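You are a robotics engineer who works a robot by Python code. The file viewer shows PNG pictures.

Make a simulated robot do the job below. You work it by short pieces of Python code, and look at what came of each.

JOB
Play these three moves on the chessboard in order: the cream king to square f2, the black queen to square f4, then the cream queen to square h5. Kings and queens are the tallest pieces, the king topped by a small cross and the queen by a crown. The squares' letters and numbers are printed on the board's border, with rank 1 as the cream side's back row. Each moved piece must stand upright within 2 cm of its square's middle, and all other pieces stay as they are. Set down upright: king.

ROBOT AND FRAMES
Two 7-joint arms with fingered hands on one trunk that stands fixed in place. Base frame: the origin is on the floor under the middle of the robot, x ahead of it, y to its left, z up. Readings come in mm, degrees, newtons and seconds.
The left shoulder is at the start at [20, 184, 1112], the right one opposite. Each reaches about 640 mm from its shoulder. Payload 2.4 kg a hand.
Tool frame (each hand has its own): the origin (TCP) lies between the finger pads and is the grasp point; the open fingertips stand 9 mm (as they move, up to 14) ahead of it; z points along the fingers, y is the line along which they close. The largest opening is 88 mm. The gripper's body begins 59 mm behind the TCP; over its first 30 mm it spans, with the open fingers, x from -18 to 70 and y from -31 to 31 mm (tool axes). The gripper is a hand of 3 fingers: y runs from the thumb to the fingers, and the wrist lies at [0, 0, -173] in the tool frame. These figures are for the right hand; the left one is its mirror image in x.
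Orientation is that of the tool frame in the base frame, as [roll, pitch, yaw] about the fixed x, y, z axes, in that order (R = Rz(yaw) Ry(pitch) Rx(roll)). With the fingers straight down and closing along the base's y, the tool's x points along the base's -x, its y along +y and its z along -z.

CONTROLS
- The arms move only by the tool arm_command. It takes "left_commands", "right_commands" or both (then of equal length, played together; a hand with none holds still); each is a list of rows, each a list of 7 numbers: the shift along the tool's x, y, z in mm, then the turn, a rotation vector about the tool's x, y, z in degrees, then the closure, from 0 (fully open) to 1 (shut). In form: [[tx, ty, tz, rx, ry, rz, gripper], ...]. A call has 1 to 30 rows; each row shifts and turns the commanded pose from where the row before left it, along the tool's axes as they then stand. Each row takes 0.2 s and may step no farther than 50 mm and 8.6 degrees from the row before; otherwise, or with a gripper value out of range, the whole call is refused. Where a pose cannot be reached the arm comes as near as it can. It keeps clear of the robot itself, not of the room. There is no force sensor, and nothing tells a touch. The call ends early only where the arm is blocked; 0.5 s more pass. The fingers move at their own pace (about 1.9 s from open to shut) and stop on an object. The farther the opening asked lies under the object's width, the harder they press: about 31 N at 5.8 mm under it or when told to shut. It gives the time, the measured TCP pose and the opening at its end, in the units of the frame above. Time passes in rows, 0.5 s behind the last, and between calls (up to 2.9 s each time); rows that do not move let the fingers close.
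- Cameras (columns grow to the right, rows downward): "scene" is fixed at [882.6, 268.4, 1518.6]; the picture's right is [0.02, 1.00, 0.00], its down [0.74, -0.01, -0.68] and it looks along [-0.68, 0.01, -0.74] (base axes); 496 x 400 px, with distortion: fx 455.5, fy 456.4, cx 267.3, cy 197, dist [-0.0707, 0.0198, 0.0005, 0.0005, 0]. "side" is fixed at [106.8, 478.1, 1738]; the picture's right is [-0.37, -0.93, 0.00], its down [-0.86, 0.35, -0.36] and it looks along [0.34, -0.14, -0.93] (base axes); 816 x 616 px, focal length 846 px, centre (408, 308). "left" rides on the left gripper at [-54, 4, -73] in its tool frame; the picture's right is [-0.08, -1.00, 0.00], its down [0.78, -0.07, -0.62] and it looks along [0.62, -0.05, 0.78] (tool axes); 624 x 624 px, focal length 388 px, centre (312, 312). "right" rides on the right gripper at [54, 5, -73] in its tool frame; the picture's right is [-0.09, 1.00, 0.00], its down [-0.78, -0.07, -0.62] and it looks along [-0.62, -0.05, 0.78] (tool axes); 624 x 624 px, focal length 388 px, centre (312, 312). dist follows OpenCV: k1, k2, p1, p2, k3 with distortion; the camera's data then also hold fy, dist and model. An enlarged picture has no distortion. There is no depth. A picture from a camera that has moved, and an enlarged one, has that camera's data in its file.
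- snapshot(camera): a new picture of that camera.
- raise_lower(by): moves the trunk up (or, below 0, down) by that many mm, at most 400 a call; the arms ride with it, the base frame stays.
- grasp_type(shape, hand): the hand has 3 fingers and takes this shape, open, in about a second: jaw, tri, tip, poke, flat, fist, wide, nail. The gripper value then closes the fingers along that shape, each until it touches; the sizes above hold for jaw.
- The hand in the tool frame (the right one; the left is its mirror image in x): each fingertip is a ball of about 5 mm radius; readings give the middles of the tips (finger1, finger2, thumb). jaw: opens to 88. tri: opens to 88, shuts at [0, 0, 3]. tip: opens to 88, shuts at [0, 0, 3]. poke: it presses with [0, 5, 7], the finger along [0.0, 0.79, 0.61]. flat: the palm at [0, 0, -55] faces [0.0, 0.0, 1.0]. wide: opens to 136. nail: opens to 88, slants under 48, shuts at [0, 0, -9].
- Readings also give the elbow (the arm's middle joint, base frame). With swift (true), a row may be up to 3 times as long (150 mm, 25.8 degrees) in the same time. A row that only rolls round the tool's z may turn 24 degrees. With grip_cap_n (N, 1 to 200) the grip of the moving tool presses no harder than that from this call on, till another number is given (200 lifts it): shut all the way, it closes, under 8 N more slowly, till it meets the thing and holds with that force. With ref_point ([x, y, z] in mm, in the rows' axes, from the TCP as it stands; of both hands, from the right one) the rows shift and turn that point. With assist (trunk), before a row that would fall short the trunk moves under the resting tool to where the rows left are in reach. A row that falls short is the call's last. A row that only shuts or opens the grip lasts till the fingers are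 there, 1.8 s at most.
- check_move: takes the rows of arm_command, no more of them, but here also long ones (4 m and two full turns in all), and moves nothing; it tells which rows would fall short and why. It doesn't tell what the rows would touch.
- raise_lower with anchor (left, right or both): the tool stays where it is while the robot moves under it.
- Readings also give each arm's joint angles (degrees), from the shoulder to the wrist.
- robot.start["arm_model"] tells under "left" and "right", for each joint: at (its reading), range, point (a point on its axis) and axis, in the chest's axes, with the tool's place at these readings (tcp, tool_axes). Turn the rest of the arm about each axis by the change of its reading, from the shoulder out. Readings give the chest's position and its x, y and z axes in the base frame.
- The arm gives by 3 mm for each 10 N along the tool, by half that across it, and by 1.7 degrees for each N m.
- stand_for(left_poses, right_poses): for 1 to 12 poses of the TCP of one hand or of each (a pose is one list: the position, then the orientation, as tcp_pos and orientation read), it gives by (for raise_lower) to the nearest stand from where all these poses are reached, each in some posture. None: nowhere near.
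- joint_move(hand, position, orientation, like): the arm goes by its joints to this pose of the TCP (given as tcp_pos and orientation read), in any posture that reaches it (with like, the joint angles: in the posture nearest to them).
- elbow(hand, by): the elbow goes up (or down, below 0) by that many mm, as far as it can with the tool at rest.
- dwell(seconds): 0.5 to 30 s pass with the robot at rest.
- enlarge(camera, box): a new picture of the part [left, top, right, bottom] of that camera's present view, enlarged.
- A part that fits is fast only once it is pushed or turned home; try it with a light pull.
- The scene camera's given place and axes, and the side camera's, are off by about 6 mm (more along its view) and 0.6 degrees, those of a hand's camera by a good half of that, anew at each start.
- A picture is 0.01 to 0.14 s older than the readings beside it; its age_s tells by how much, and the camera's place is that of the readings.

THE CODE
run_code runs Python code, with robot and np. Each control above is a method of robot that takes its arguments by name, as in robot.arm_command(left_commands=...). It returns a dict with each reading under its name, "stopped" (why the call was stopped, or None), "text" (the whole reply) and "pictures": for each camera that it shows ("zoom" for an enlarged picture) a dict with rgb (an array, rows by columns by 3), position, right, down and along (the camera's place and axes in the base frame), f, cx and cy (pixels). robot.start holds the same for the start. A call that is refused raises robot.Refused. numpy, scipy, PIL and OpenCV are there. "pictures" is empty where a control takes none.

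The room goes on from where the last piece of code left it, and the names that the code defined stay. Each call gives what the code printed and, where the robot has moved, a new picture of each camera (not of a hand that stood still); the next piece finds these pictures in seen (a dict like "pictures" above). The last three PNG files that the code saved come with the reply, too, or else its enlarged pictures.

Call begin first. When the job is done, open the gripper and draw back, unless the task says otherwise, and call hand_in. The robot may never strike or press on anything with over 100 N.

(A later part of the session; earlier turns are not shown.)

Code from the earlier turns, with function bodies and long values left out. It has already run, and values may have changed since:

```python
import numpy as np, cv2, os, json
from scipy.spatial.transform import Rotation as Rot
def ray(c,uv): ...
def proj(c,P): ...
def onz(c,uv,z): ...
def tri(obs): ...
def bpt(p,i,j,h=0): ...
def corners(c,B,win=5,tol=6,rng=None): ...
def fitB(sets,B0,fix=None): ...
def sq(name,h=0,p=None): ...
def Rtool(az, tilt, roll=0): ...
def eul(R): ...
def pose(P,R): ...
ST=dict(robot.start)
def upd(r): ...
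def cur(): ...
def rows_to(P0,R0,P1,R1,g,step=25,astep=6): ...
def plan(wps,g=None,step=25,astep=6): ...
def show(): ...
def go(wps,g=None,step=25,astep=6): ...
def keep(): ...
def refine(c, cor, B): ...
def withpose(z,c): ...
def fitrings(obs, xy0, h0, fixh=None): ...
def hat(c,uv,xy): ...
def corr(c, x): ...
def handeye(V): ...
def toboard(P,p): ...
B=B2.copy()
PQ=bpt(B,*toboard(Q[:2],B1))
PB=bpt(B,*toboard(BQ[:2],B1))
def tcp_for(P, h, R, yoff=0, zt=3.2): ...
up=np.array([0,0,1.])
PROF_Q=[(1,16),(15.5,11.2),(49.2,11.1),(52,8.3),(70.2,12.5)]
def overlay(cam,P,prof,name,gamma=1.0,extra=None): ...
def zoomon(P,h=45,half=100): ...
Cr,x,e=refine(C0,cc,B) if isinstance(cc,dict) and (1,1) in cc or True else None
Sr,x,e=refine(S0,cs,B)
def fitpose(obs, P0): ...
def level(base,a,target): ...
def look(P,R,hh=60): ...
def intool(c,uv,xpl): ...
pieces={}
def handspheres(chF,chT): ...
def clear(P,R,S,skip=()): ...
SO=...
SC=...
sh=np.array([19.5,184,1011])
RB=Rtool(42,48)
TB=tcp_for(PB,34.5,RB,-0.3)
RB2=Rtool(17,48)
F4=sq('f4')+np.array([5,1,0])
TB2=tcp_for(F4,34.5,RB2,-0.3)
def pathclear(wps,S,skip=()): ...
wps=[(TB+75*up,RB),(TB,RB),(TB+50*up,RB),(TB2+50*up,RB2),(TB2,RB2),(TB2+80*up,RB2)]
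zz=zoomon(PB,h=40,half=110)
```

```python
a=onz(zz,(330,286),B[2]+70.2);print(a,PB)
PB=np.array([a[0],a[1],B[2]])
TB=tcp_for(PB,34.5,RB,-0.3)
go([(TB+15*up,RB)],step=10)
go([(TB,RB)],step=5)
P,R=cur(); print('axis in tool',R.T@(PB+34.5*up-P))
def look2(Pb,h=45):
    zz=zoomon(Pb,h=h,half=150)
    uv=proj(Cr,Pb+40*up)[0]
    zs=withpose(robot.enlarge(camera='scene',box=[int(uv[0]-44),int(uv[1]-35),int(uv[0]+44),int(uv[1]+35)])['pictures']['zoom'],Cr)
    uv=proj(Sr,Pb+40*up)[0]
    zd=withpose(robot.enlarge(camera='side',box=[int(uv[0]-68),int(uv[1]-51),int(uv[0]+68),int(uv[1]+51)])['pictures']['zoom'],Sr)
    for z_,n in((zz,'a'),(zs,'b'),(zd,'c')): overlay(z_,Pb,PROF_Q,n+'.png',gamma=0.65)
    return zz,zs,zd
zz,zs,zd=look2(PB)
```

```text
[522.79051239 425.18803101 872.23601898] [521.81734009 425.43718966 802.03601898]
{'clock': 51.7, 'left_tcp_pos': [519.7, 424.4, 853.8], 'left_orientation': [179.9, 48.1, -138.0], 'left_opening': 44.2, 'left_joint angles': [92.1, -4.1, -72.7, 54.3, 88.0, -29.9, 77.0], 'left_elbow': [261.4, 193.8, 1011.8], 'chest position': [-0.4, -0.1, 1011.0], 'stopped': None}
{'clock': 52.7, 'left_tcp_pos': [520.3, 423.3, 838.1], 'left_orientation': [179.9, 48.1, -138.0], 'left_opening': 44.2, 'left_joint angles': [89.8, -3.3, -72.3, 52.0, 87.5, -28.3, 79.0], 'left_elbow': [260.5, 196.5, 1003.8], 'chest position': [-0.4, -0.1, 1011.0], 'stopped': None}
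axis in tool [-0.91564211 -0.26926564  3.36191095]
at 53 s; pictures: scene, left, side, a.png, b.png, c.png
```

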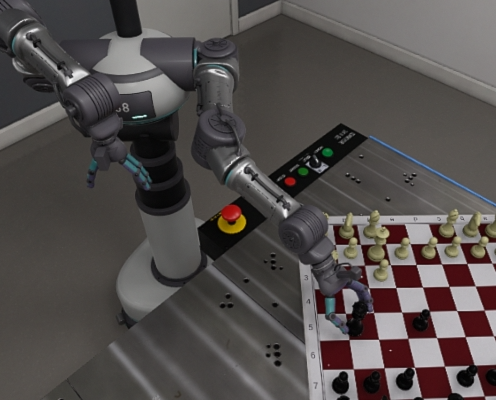

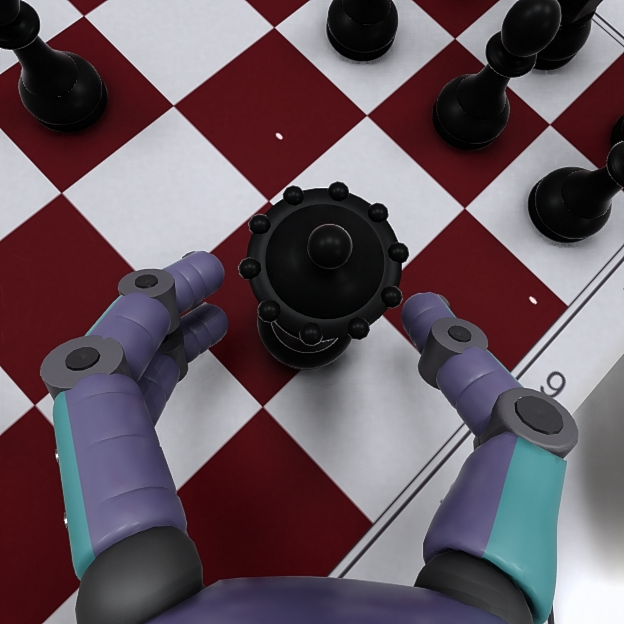

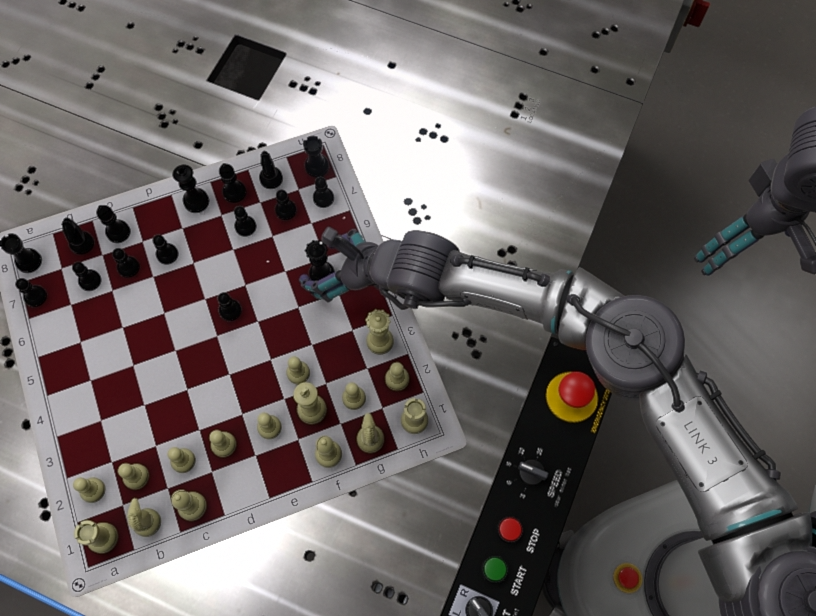

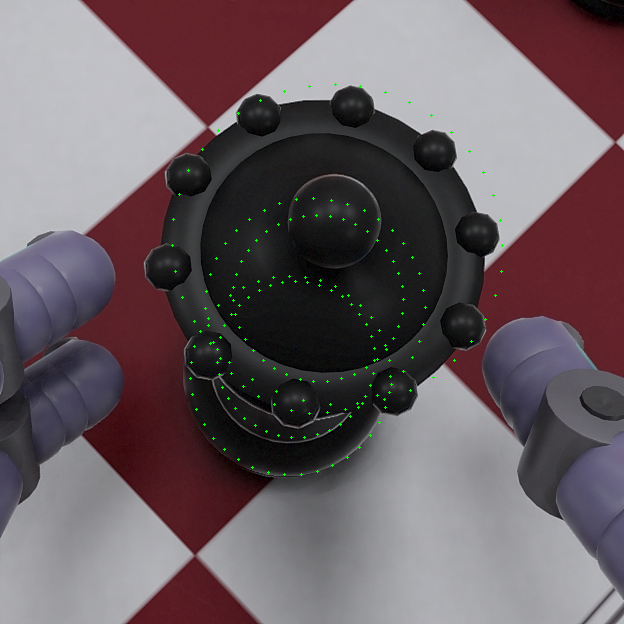

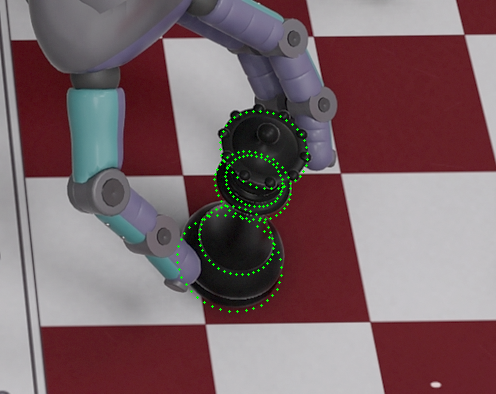

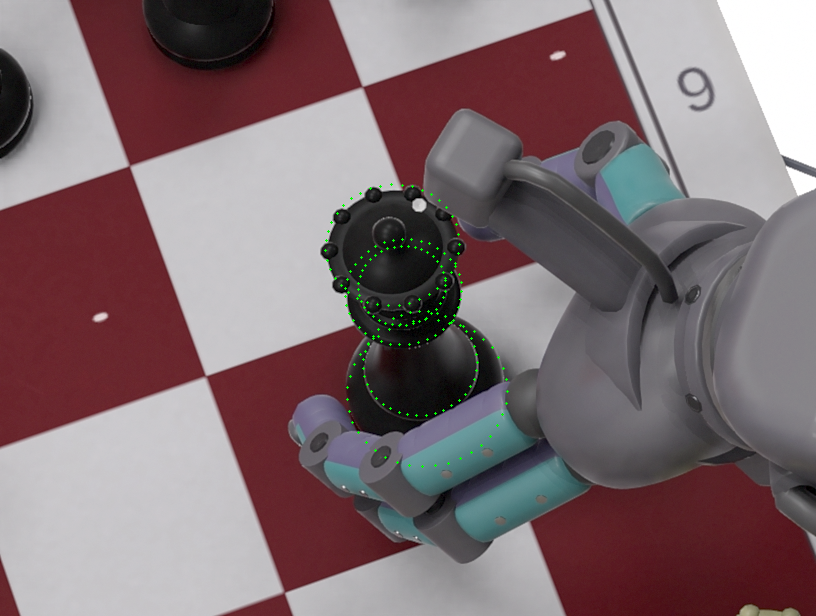

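```python
PB=PB+np.array([-1.1,0.2,0])
upd(robot.arm_command(left_commands=[[0,0.7,0,0,0,0,0.5],[0,0,0,0,0,0,0.76]],grip_cap_n=10));show();print(ST['left_fingertips'])
GR=1.0
r=upd(robot.arm_command(left_commands=[[0,0,0,0,0,0,1.0]]*4,grip_cap_n=3));show();print(ST['left_fingertips'])
zz,zs,zd=look2(PB)
```

```text
{'clock': 54.2, 'left_tcp_pos': [521.9, 424.7, 838.0], 'left_orientation': [179.9, 48.1, -138.0], 'left_opening': 20.7, 'left_joint angles': [89.8, -3.0, -72.4, 51.6, 87.3, -28.4, 79.1], 'left_elbow': [259.8, 197.5, 1005.4], 'chest position': [-0.4, -0.1, 1011.0], 'stopped': None}
[[-8.7, 13.4, 3.1], [7.8, 15.2, 2.3], [-0.2, -13.9, 1.8]]
{'clock': 55.6, 'left_tcp_pos': [521.9, 424.6, 838.1], 'left_orientation': [179.9, 48.1, -138.0], 'left_opening': 8.9, 'left_joint angles': [89.9, -3.0, -72.4, 51.6, 87.3, -28.5, 79.1], 'left_elbow': [259.8, 197.5, 1005.4], 'chest position': [-0.4, -0.1, 1011.0], 'stopped': None}
[[-7.3, 9.3, 4.0], [7.4, 9.7, 3.5], [1.1, -12.0, 2.9]]
at 56 s; pictures: scene, left, side, a.png, b.png, c.png
```

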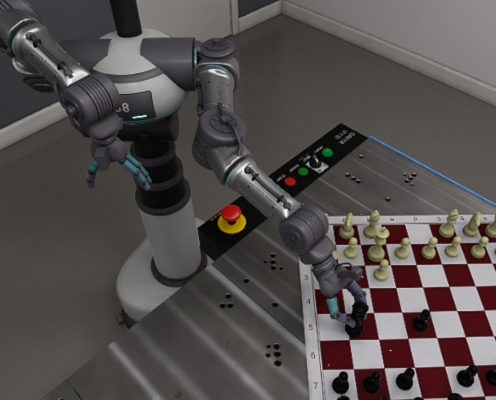

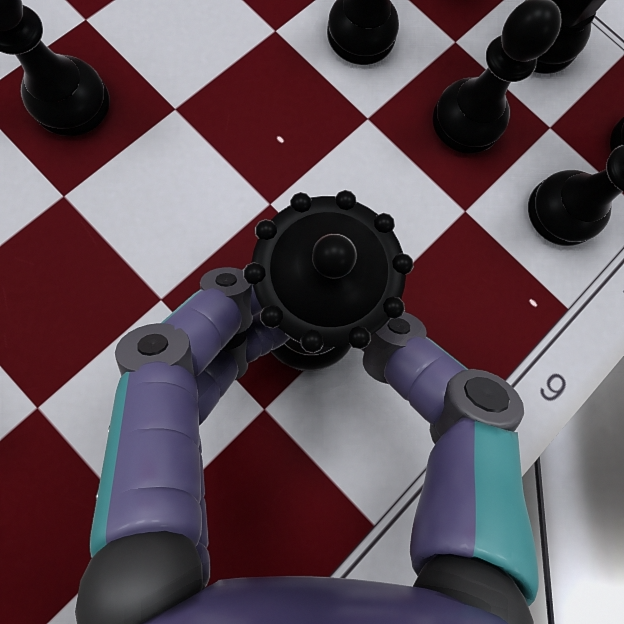

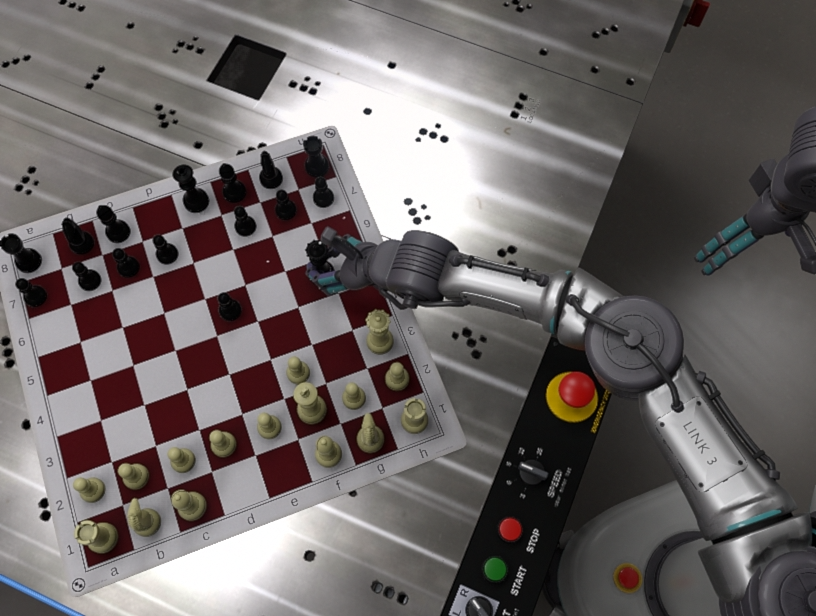

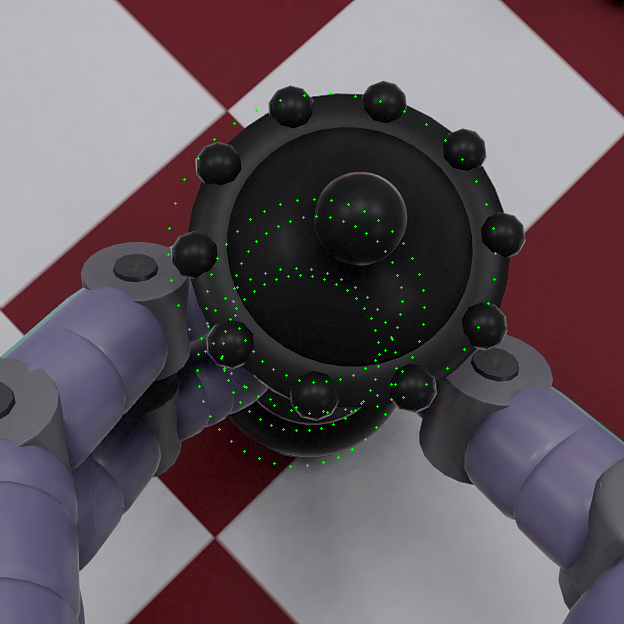

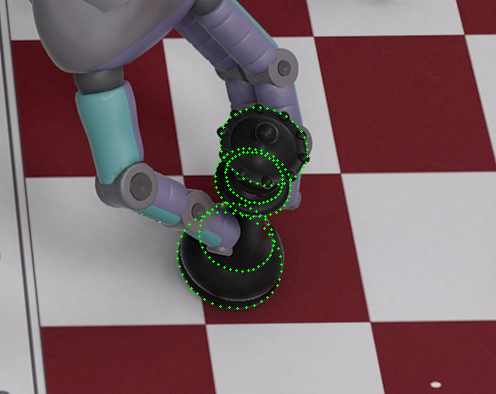

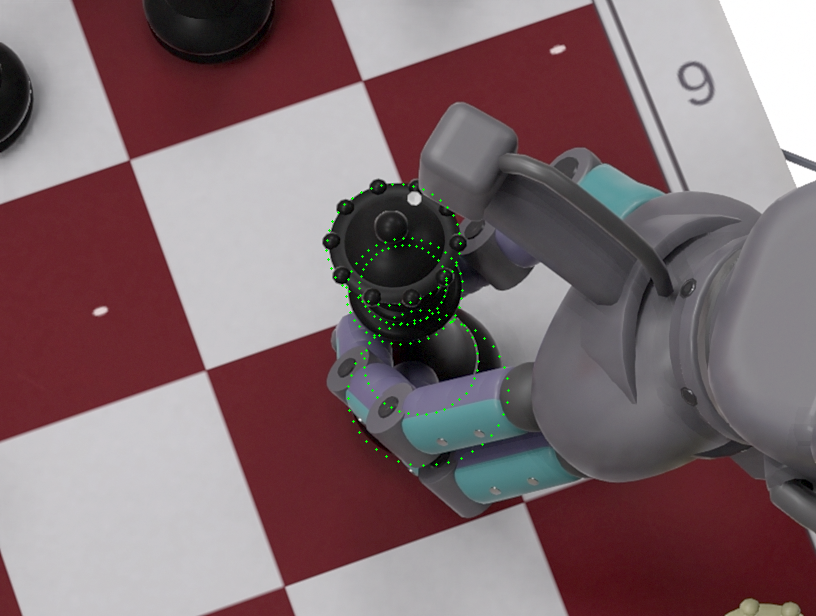

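```python
PG,RG=cur()
go([(PG+45*up,RB)],step=8)
P,R=cur()
zz,zs,zd=look2(PB+(P-PG));print(ST['left_fingertips'])
```

```text
{'clock': 57.2, 'left_tcp_pos': [522.2, 424.3, 885.1], 'left_orientation': [-179.6, 47.8, -138.3], 'left_opening': 9.0, 'left_joint angles': [94.8, -4.1, -76.3, 53.6, 86.8, -34.9, 78.6], 'left_elbow': [261.1, 194.4, 1026.4], 'chest position': [-0.4, -0.1, 1011.4], 'stopped': None}
[[-7.9, 8.8, 2.4], [7.4, 9.7, 3.5], [-0.7, -10.6, 2.9]]
at 57 s; pictures: scene, left, side, a.png, b.png, c.png
```

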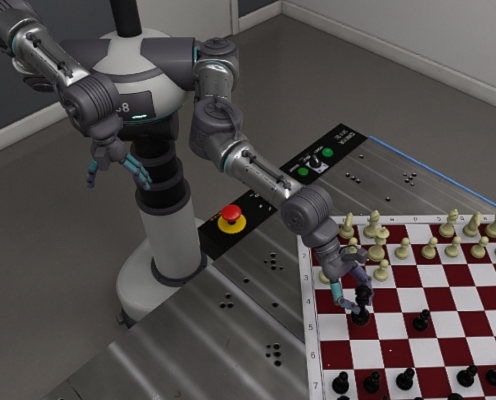

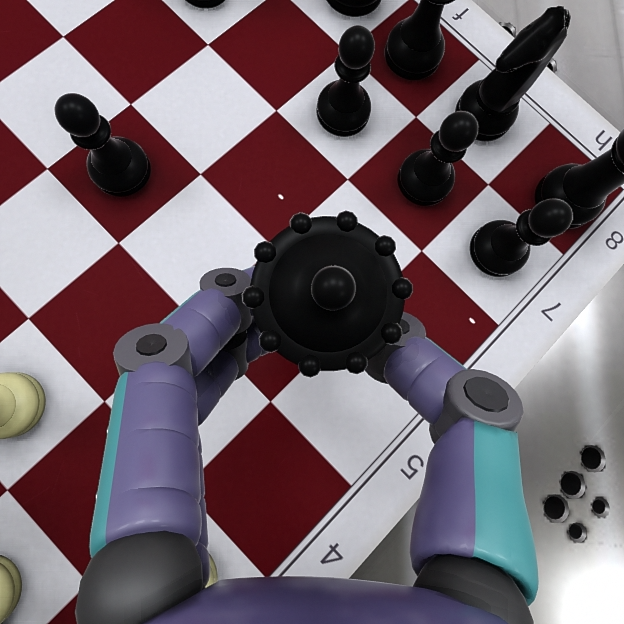

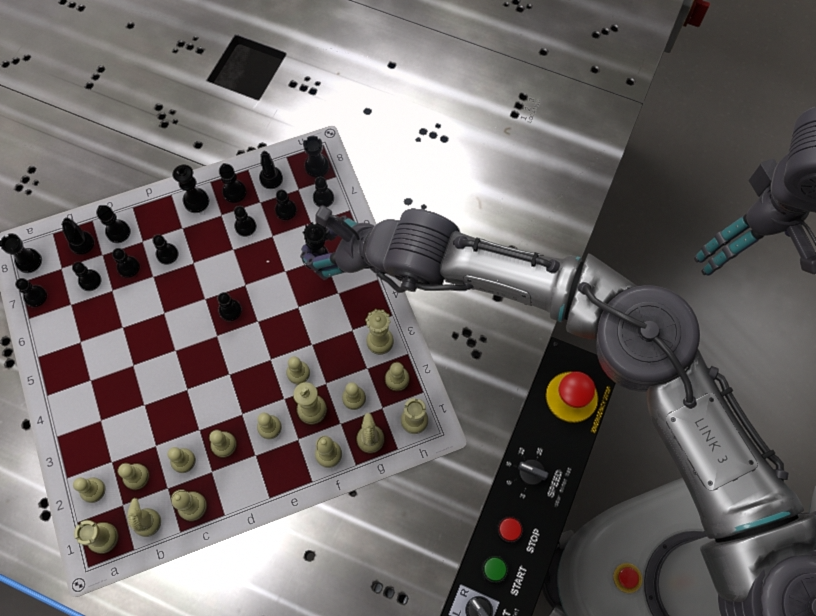

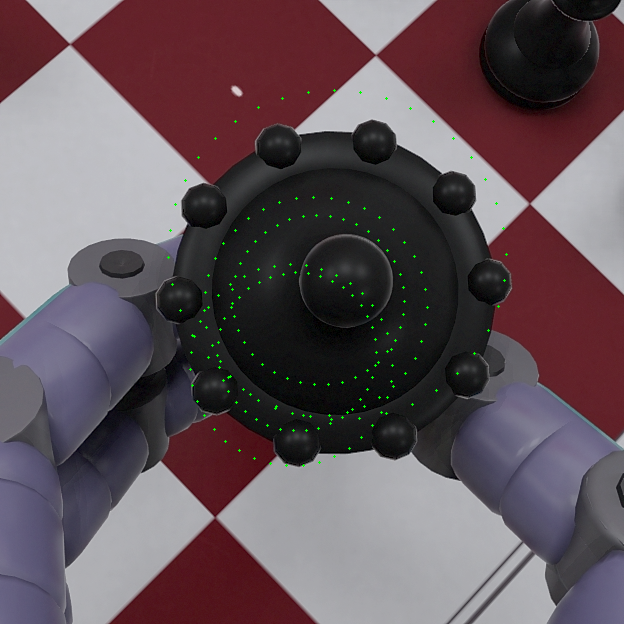

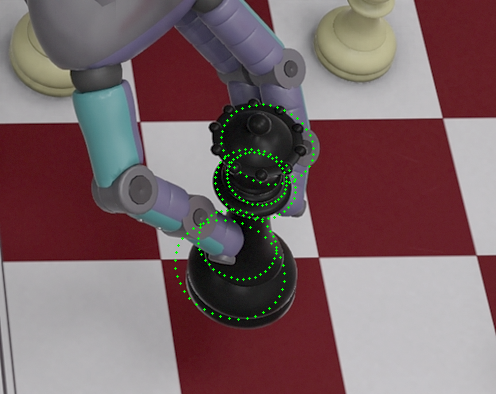

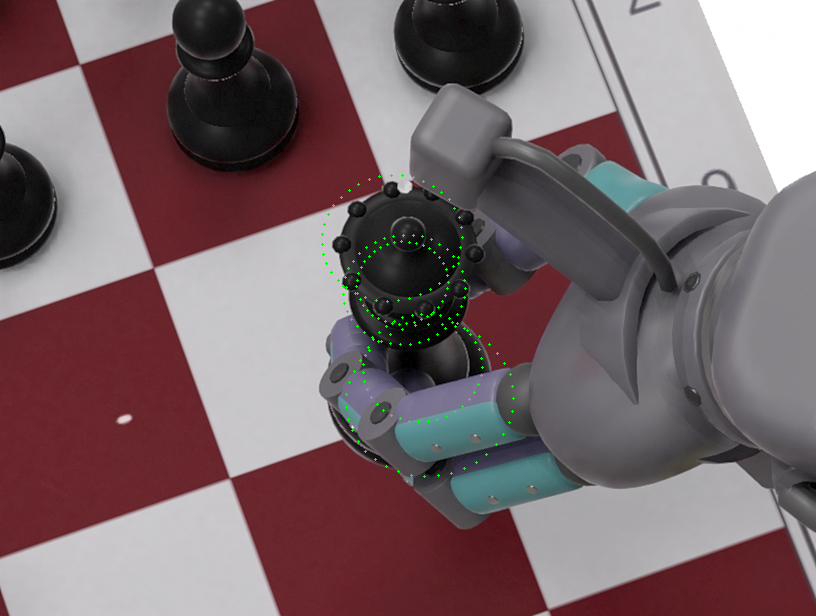

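```python
RB2=Rtool(20,42);F4=sq('f4')+np.array([2,0,0]);TB2=tcp_for(F4,34.5,RB2,-0.3)
wps=[(TB2+30*up,RB2)]
print(pathclear(wps+[(TB2,RB2)],SC))
rows=plan(wps,step=16,astep=4.5);print(len(rows))
r=upd(robot.arm_command(left_commands=rows,grip_cap_n=1.3));show();print(ST['left_fingertips'])
P,R=cur()
Pb=F4+(P-TB2);print(Pb)
zz,zs,zd=look2(Pb)
```

```text
[(27.8, 'f3'), (8.0, 'f3')]
6
{'clock': 58.9, 'left_tcp_pos': [465.4, 489.5, 867.9], 'left_orientation': [-179.6, 42.1, -159.5], 'left_opening': 8.2, 'left_joint angles': [102.1, 14.2, -64.8, 56.8, 102.9, -48.5, 26.0], 'left_elbow': [244.2, 266.2, 1047.5], 'chest position': [1.1, -0.6, 1007.7], 'stopped': None}
[[-7.7, 8.1, 4.5], [7.9, 11.1, 3.6], [-0.7, -10.6, 2.9]]
[467.51469274 489.95043188 831.02193656]
at 59 s; pictures: scene, left, side, a.png, b.png, c.png
```

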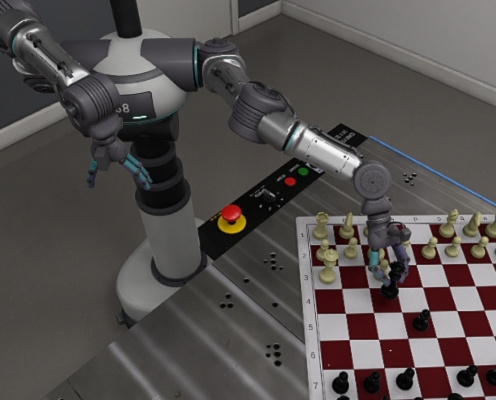

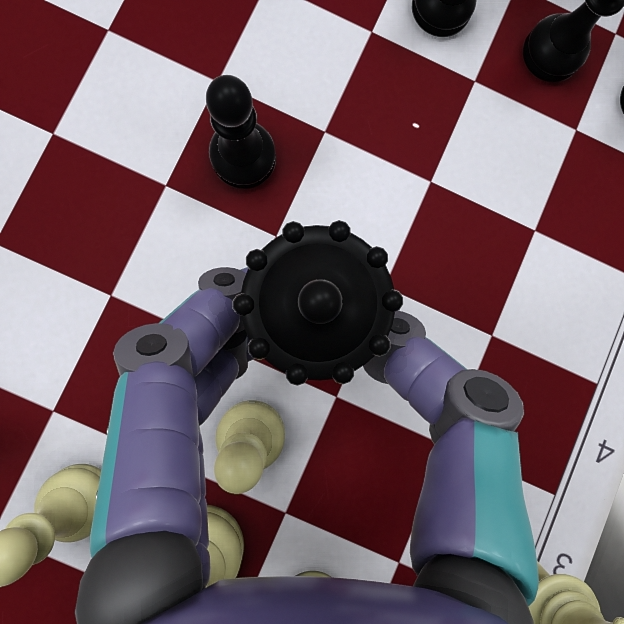

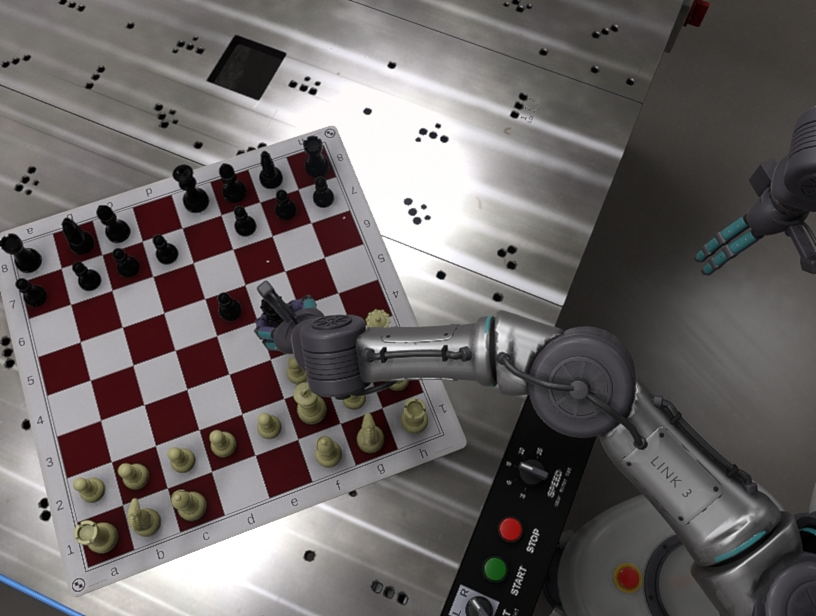

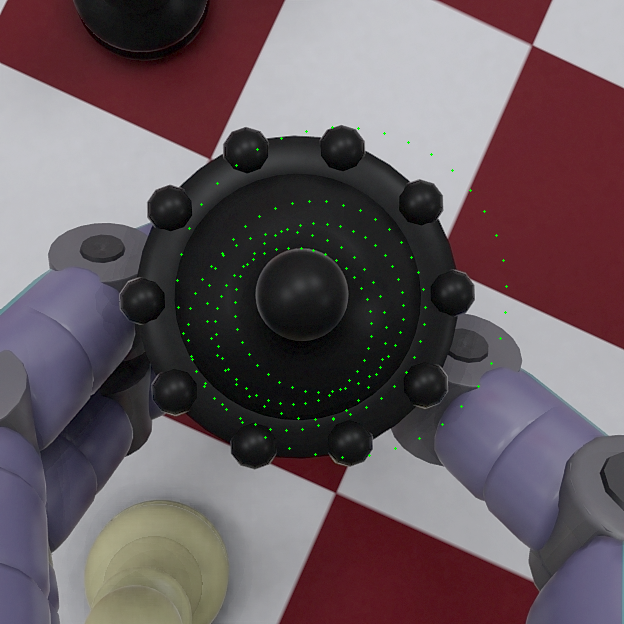

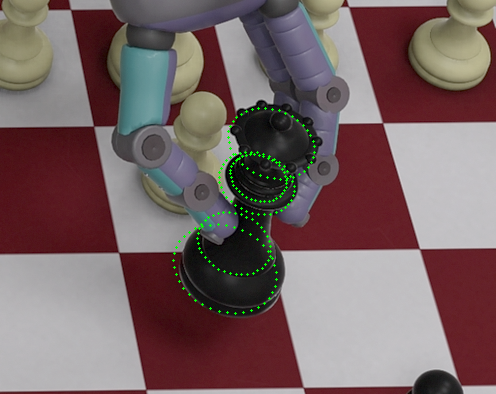

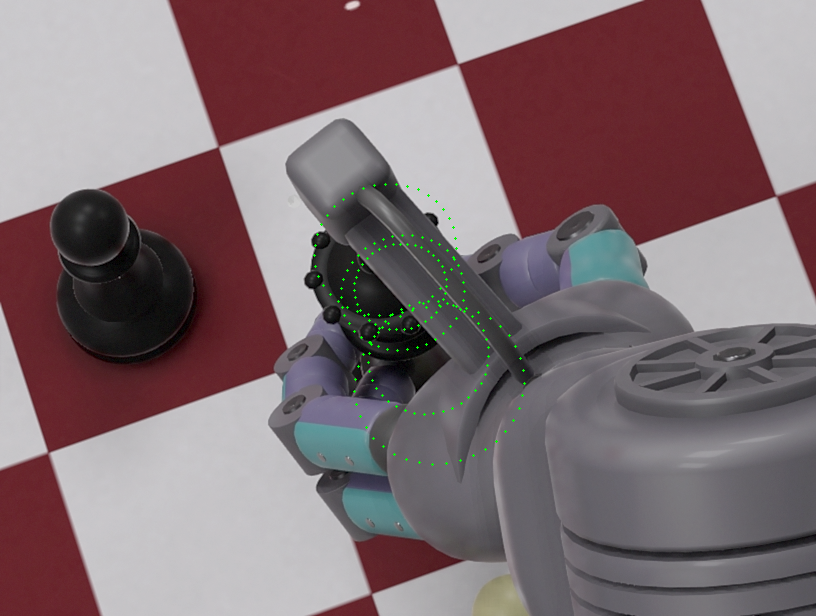

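```python
T=P+np.array([3,0,-29.])
wps=[(T+6*up,R),(T,R)]
print(pathclear(wps,SC),pathclear(wps,SO))
rows=plan(wps[:1],step=8)+rows_to(T+6*up,R,T,R,GR,step=3)
r=upd(robot.arm_command(left_commands=rows));show();print(ST['left_fingertips'])
P,R=cur()
Pb=F4+(P-TB2)+np.array([1.5,2,0]);print(Pb);Pb[2]=B[2]
zz,zs,zd=look2(Pb)
```

```text
[(11.2, 'f3'), (7.4, 'f3')] [(14.2, 'f3'), (10.1, 'f3')]
{'clock': 60.1, 'left_tcp_pos': [470.4, 490.1, 839.0], 'left_orientation': [-179.6, 42.1, -159.5], 'left_opening': 8.2, 'left_joint angles': [98.2, 15.8, -61.7, 53.9, 104.7, -45.2, 24.8], 'left_elbow': [243.3, 270.4, 1026.1], 'chest position': [0.9, -0.6, 1007.7], 'stopped': None}
[[-7.7, 8.1, 4.5], [7.9, 11.1, 3.6], [-0.7, -10.6, 2.9]]
[474.01469274 492.55043188 802.12193656]
at 60 s; pictures: scene, left, side, a.png, b.png, c.png
```

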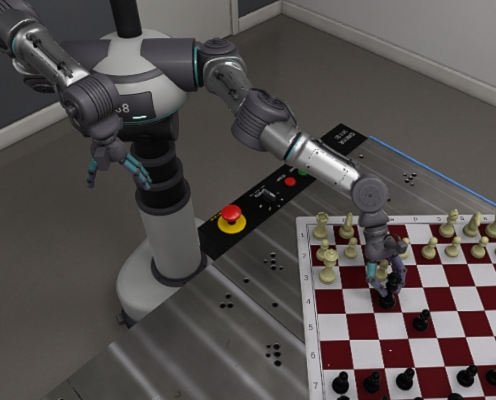

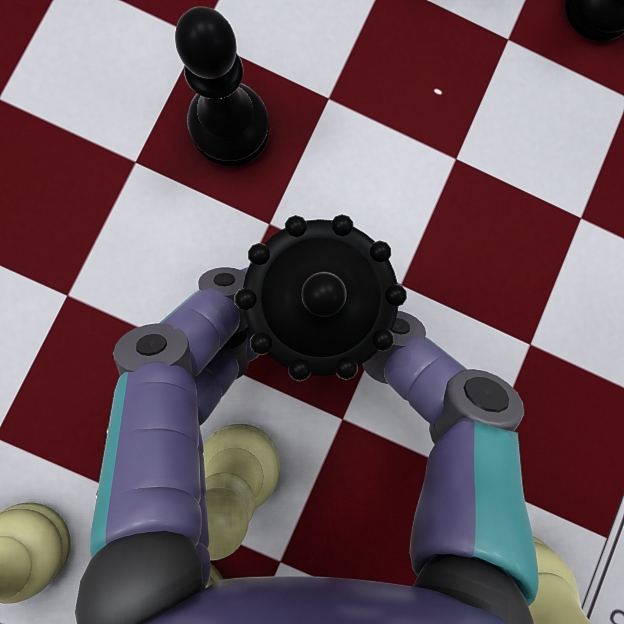

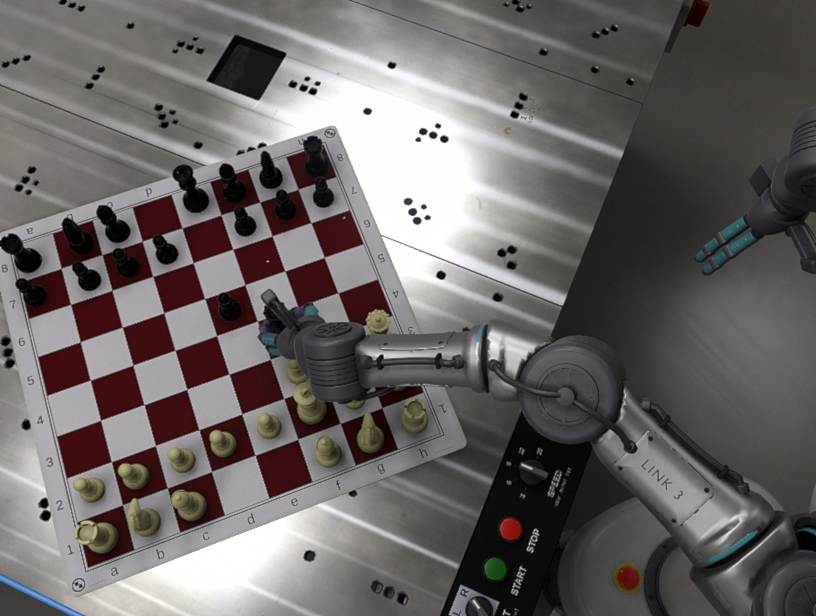

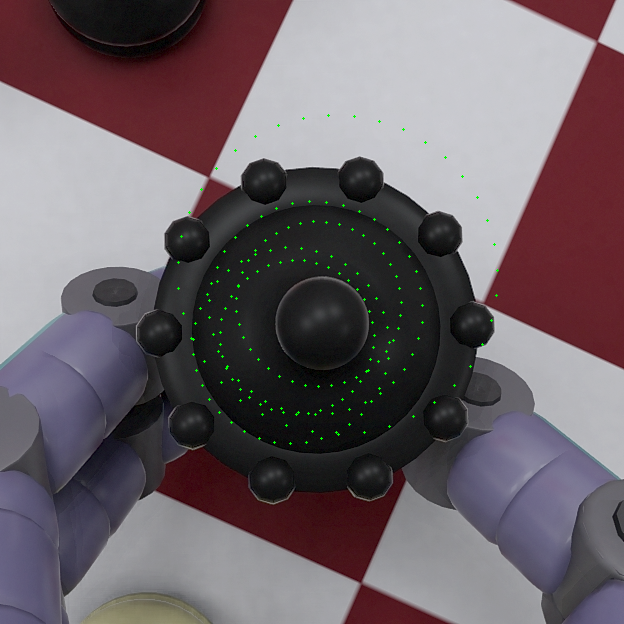

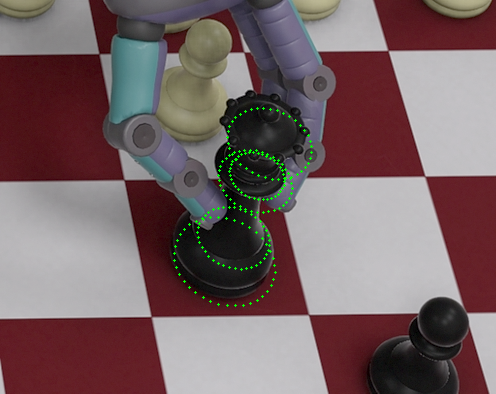

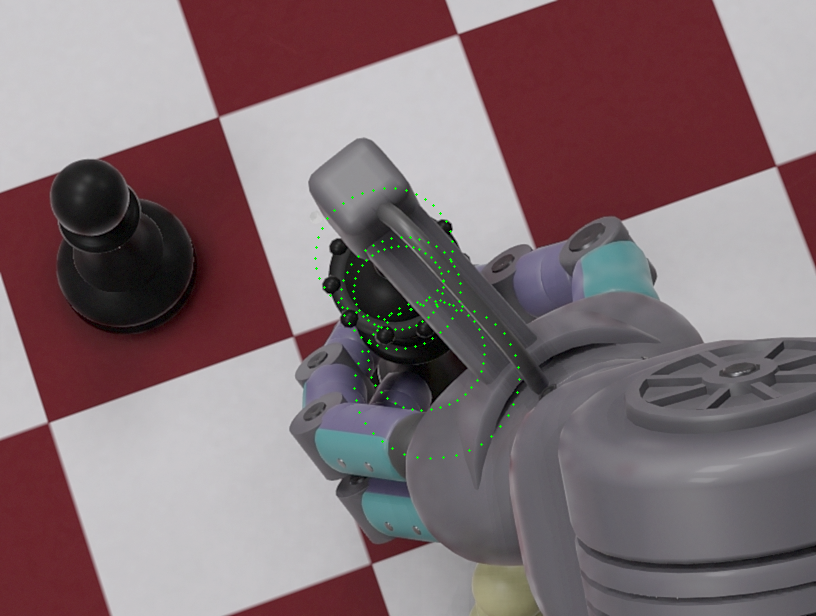

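```python
r=upd(robot.arm_command(left_commands=[[0,0,0,0,0,0,g] for g in (0.86,0.8,0.72,0.62,0.52)]));GR=0.52;show();print(ST['left_fingertips'])
Pb=np.array([470.5,491.5,B[2]])
zz,zs,zd=look2(Pb)
```

```text
{'clock': 63.0, 'left_tcp_pos': [470.7, 491.6, 838.2], 'left_orientation': [-179.6, 42.1, -159.4], 'left_opening': 41.2, 'left_joint angles': [98.1, 15.8, -61.6, 53.7, 104.7, -45.2, 24.9], 'left_elbow': [245.4, 271.5, 1027.2], 'chest position': [1.0, -0.5, 1007.7], 'stopped': None}
[[-8.2, 27.0, 4.5], [7.7, 26.3, 4.4], [-0.4, -26.8, 4.4]]
at 63 s; pictures: scene, left, side, a.png, b.png, c.png
```

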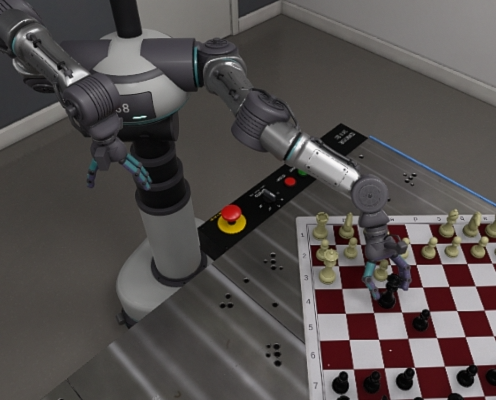

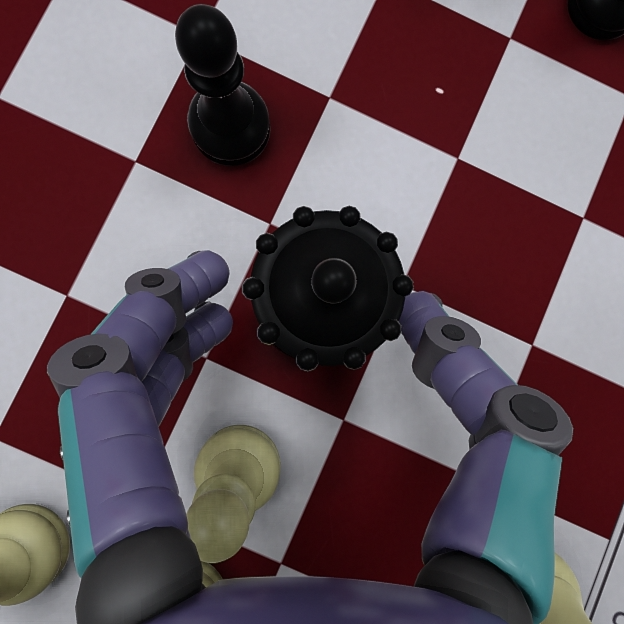

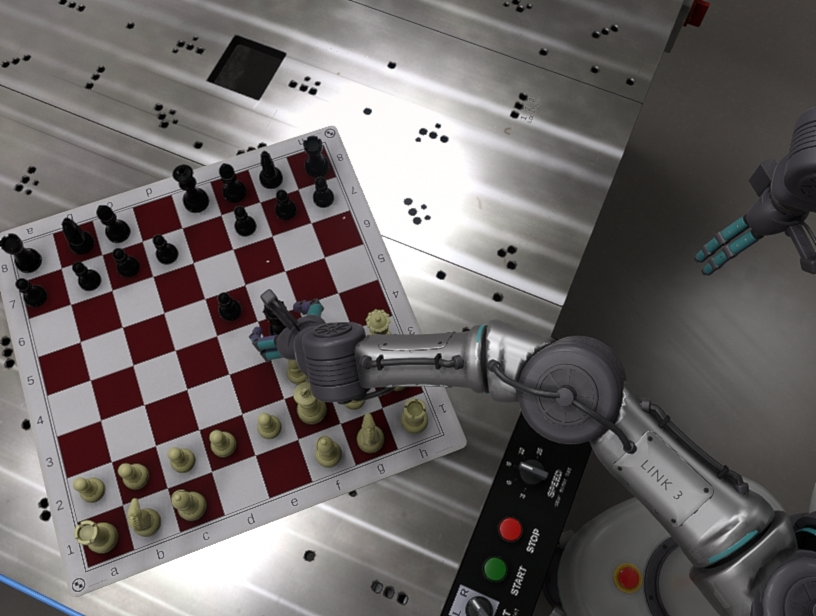

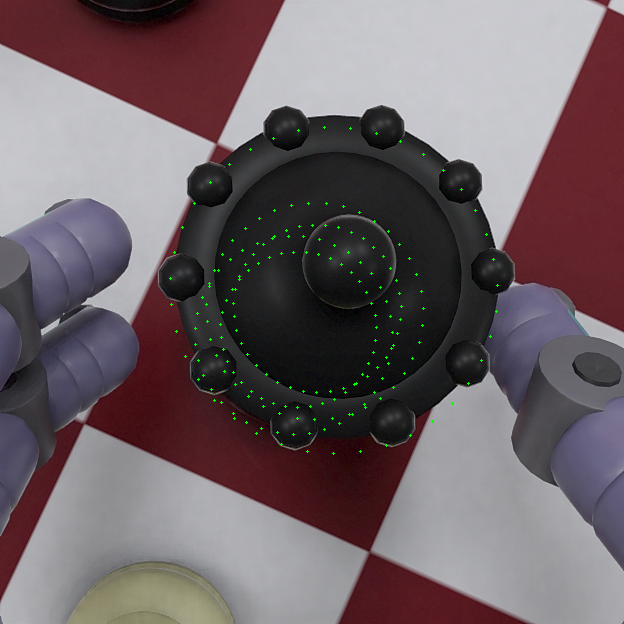

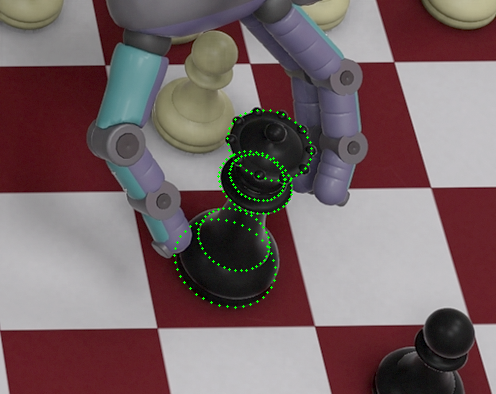

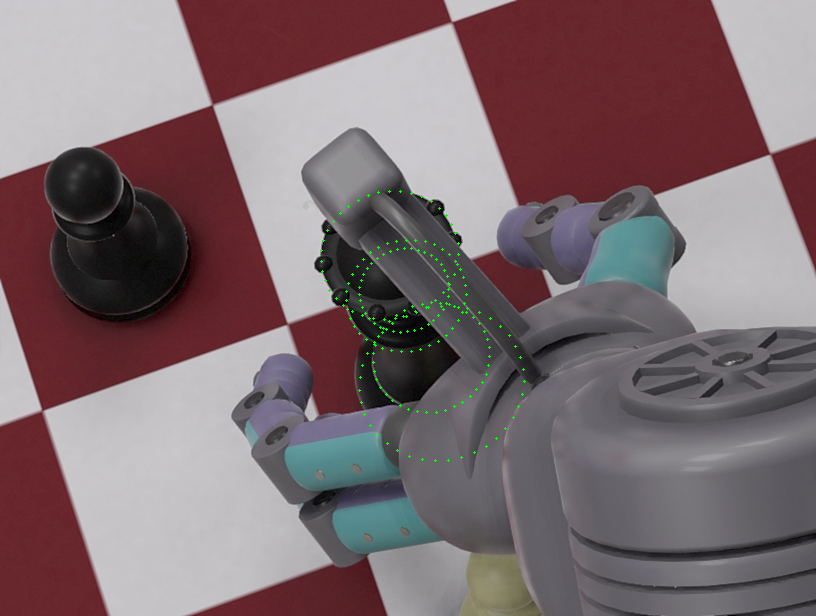

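```python
P,R=cur()
print(robot.check_move(left_commands=plan([(P+100*up,R)],step=10))['text'])
go([(P+100*up,R)],step=10)
pieces['f4']=(Pb.copy(),'k')
for nm,C in(('h3',PQ),('h5',sq('h5'))):
    print(nm)
    for t in(38,42,46,50,55):
        row=[]
        for az in(10,20,30,40,50,60,70,80):
            R=Rtool(az,t);T=tcp_for(C,34.5,R);w=T-173*R[:,2]
            a=min(clear(T,R,SO,('h3',)),clear(T,R,SC,('h3',)))
            row.append(f"{az}:{a[0]}{a[1]}/{np.linalg.norm(w-sh):.0f}")
        print(t,' '.join(row))
```

```text
every row is in reach
left fingertips at the last pose, as now bent (base frame): [[469.0, 517.0, 940.0], [458.0, 513.0, 930.0], [481.0, 466.0, 936.0]]
{'clock': 65.4, 'left_tcp_pos': [471.2, 489.1, 936.4], 'left_orientation': [-179.7, 42.1, -159.3], 'left_opening': 41.6, 'left_joint angles': [109.2, 13.9, -71.3, 52.4, 93.8, -54.7, 36.6], 'left_elbow': [235.1, 267.3, 1075.6], 'chest position': [1.0, -0.5, 1008.2], 'stopped': None}
h3
38 10:13.1g2/348 20:9.0h2/343 30:4.3h2/342 40:0.8h2/345 50:-3.3h2/352 60:-4.4h2/363 70:-2.4h2/377 80:1.9h2/394
42 10:11.6g2/341 20:6.8h2/335 30:2.3h2/334 40:-1.2h2/337 50:-4.9h2/345 60:-5.6h2/357 70:-2.3h2/373 80:2.1h2/390
46 10:9.5h2/334 20:4.4h2/327 30:-0.2h2/326 40:-3.2h2/330 50:-6.3h2/339 60:-6.5h2/352 70:-2.2h2/369 80:2.3h2/388
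50 10:7.0h2/328 20:1.7h2/321 30:-2.6h2/320 40:-5.0h2/324 50:-7.1h2/333 60:-6.7h2/348 70:-2.1h2/366 80:1.9h2/386
55 10:3.8h2/322 20:-1.5h2/315 30:-5.4h2/313 40:-7.2h2/318 50:-8.9h2/328 60:-6.7h2/344 70:-1.9h2/363 80:1.5h2/385
h5
38 10:49.7f4/435 20:53.4f4/432 30:57.0f4/433 40:59.2f4/438 50:62.6f4/447 60:60.7h7/459 70:58.1h7/474 80:56.5h7/490
42 10:49.7f4/427 20:53.6f4/423 30:57.2f4/424 40:59.7f4/430 50:63.3f4/440 60:60.7h7/453 70:58.1h7/469 80:56.5h7/488
46 10:49.8f4/419 20:54.0f4/416 30:57.5f4/417 40:60.2f4/423 50:64.0f4/434 60:60.7h7/448 70:58.1h7/466 80:56.5h7/486
50 10:49.8f4/413 20:54.3f4/409 30:57.7f4/410 40:60.7f4/417 50:64.1h7/428 60:60.7h7/444 70:58.1h7/463 80:56.5h7/484
55 10:42.8h2/406 20:51.1h2/402 30:58.0f4/403 40:61.3f4/410 50:64.2h7/423 60:60.8h7/440 70:58.1h7/460 80:56.5h7/483
at 65 s; pictures: scene, left, side
```

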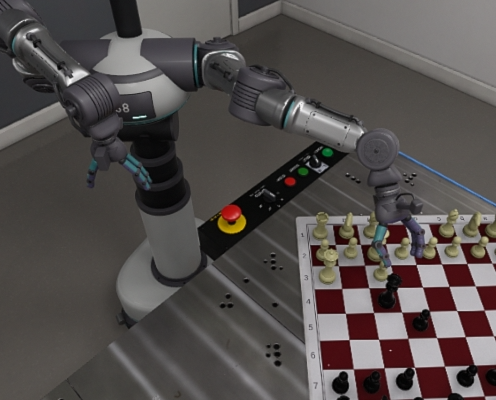

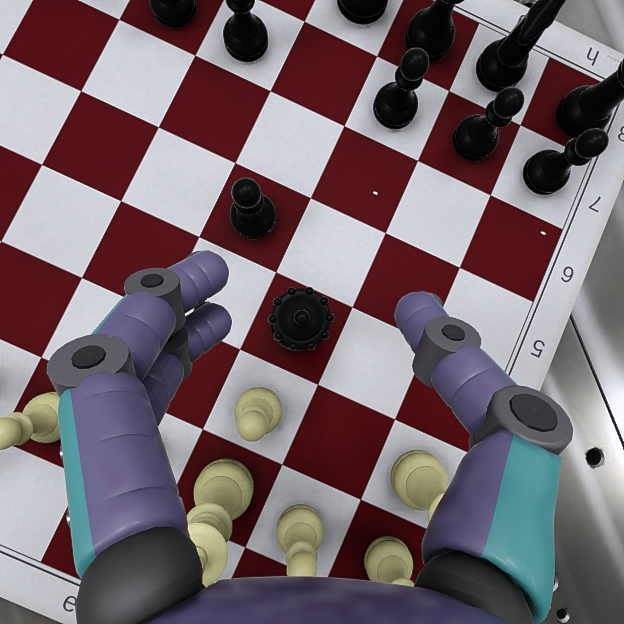

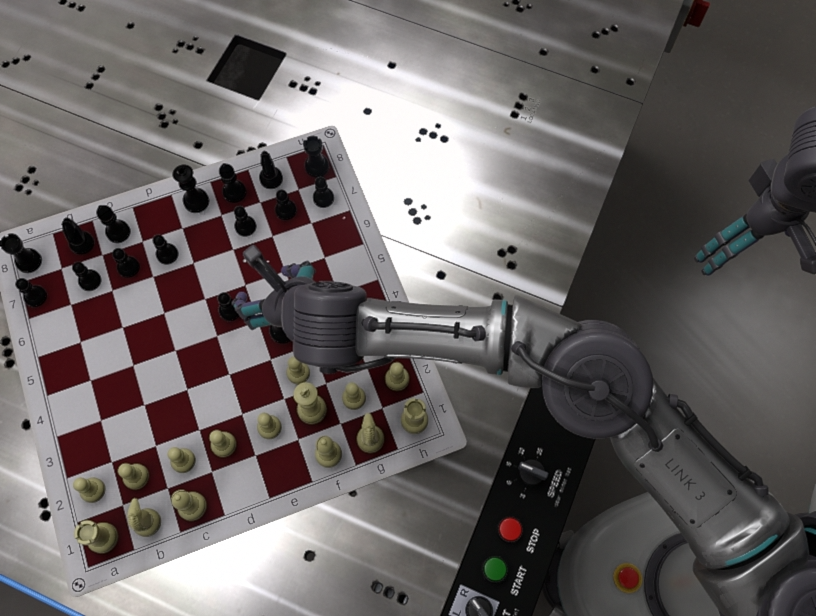

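```python
GR=0.5
RQ=Rtool(10,46);TQ=tcp_for(PQ,34.5,RQ,-0.3)
RQ2=Rtool(16,40);TQ2=tcp_for(sq('h5'),34.5,RQ2,-0.3)
wps=[(TQ+100*up,RQ),(TQ+75*up,RQ),(TQ,RQ),(TQ+30*up,RQ),(TQ2+25*up,RQ2),(TQ2,RQ2),(TQ2+90*up,RQ2)]
print(pathclear(wps,SO,('h3',)),pathclear(wps[:2],SO))
print(robot.check_move(left_commands=plan(wps,step=45,astep=8))['text'])
go(wps[:2],step=15)
zz=zoomon(PQ,h=40,half=110); overlay(zz,PQ,PROF_Q,'a.png')
```

```text
[(38.2, 'f4'), (64.3, 'g2'), (9.9, 'g2'), (9.9, 'g2'), (27.9, 'g2'), (51.8, 'f4'), (51.8, 'f4')] [(38.2, 'f4'), (22.6, 'h3')]
every row is in reach
left fingertips at the last pose, as now bent (base frame): [[515.0, 418.0, 932.0], [503.0, 414.0, 922.0], [523.0, 365.0, 928.0]]
{'clock': 67.8, 'left_tcp_pos': [414.1, 391.4, 915.6], 'left_orientation': [180.0, 45.8, -170.2], 'left_opening': 42.9, 'left_joint angles': [119.1, -8.7, -63.4, 102.3, 115.7, -59.6, -6.4], 'left_elbow': [235.9, 171.1, 1117.0], 'chest position': [1.3, 0.6, 1010.8], 'stopped': None}
at 68 s; pictures: scene, left, side, a.png
```

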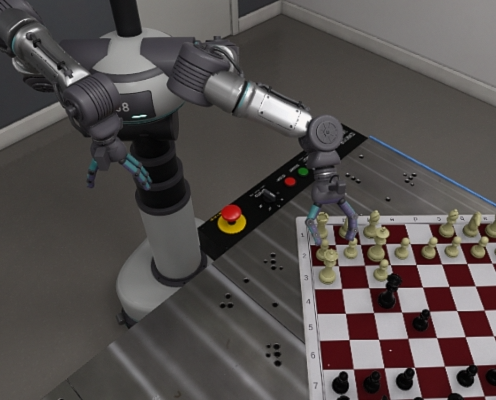

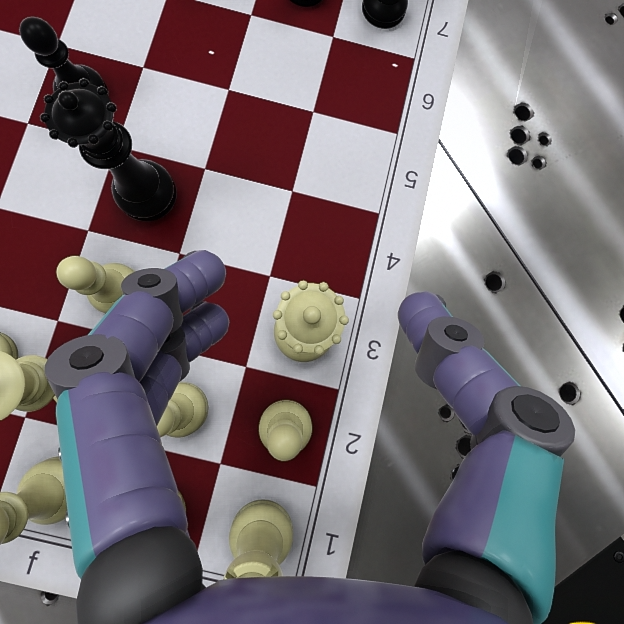

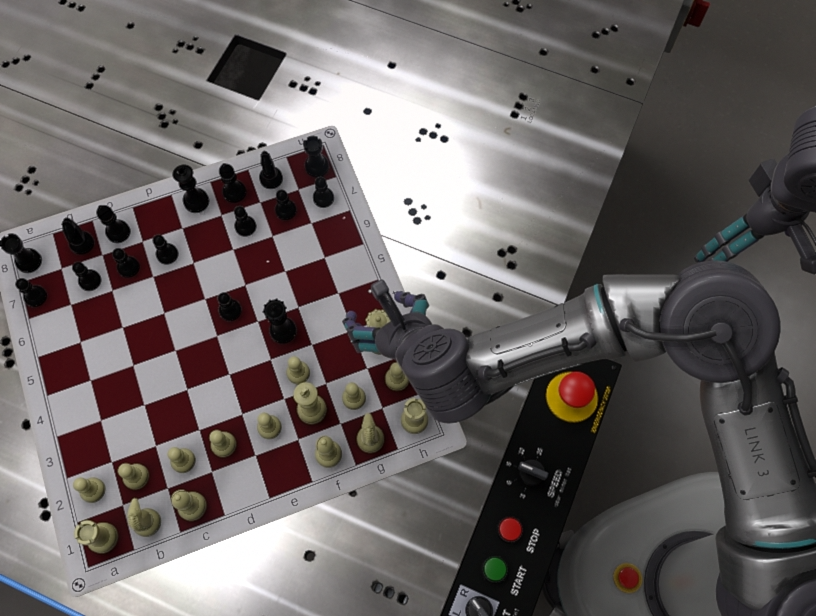

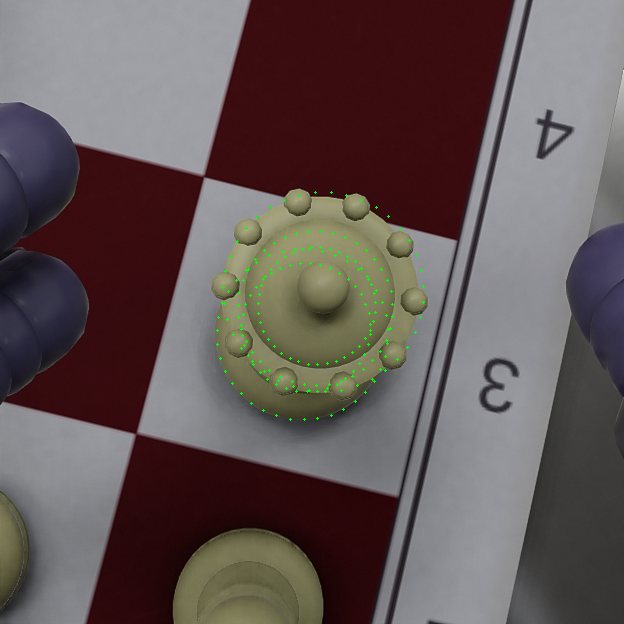

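```python
PQ=PQ+np.array([-0.4,0.4,0]);TQ=tcp_for(PQ,34.5,RQ,-0.3)
go([(TQ+15*up,RQ)],step=10)
go([(TQ,RQ)],step=5)
P,R=cur(); print('axis in tool',R.T@(PQ+34.5*up-P))
zz,zs,zd=look2(PQ)
```

```text
{'clock': 69.7, 'left_tcp_pos': [416.5, 391.9, 852.7], 'left_orientation': [179.9, 45.8, -170.3], 'left_opening': 42.9, 'left_joint angles': [110.0, -6.3, -58.2, 101.5, 128.0, -58.5, -15.1], 'left_elbow': [249.1, 180.7, 1082.9], 'chest position': [0.3, 0.1, 1012.1], 'stopped': None}
{'clock': 70.6, 'left_tcp_pos': [412.3, 393.0, 838.4], 'left_orientation': [179.9, 45.8, -170.2], 'left_opening': 42.9, 'left_joint angles': [108.2, -5.3, -57.1, 101.3, 130.5, -58.7, -17.3], 'left_elbow': [253.7, 185.6, 1073.7], 'chest position': [0.3, 0.1, 1012.1], 'stopped': None}
axis in tool [-1.5837121  -2.07277477  4.29861372]
at 71 s; pictures: scene, left, side, a.png, b.png, c.png
```

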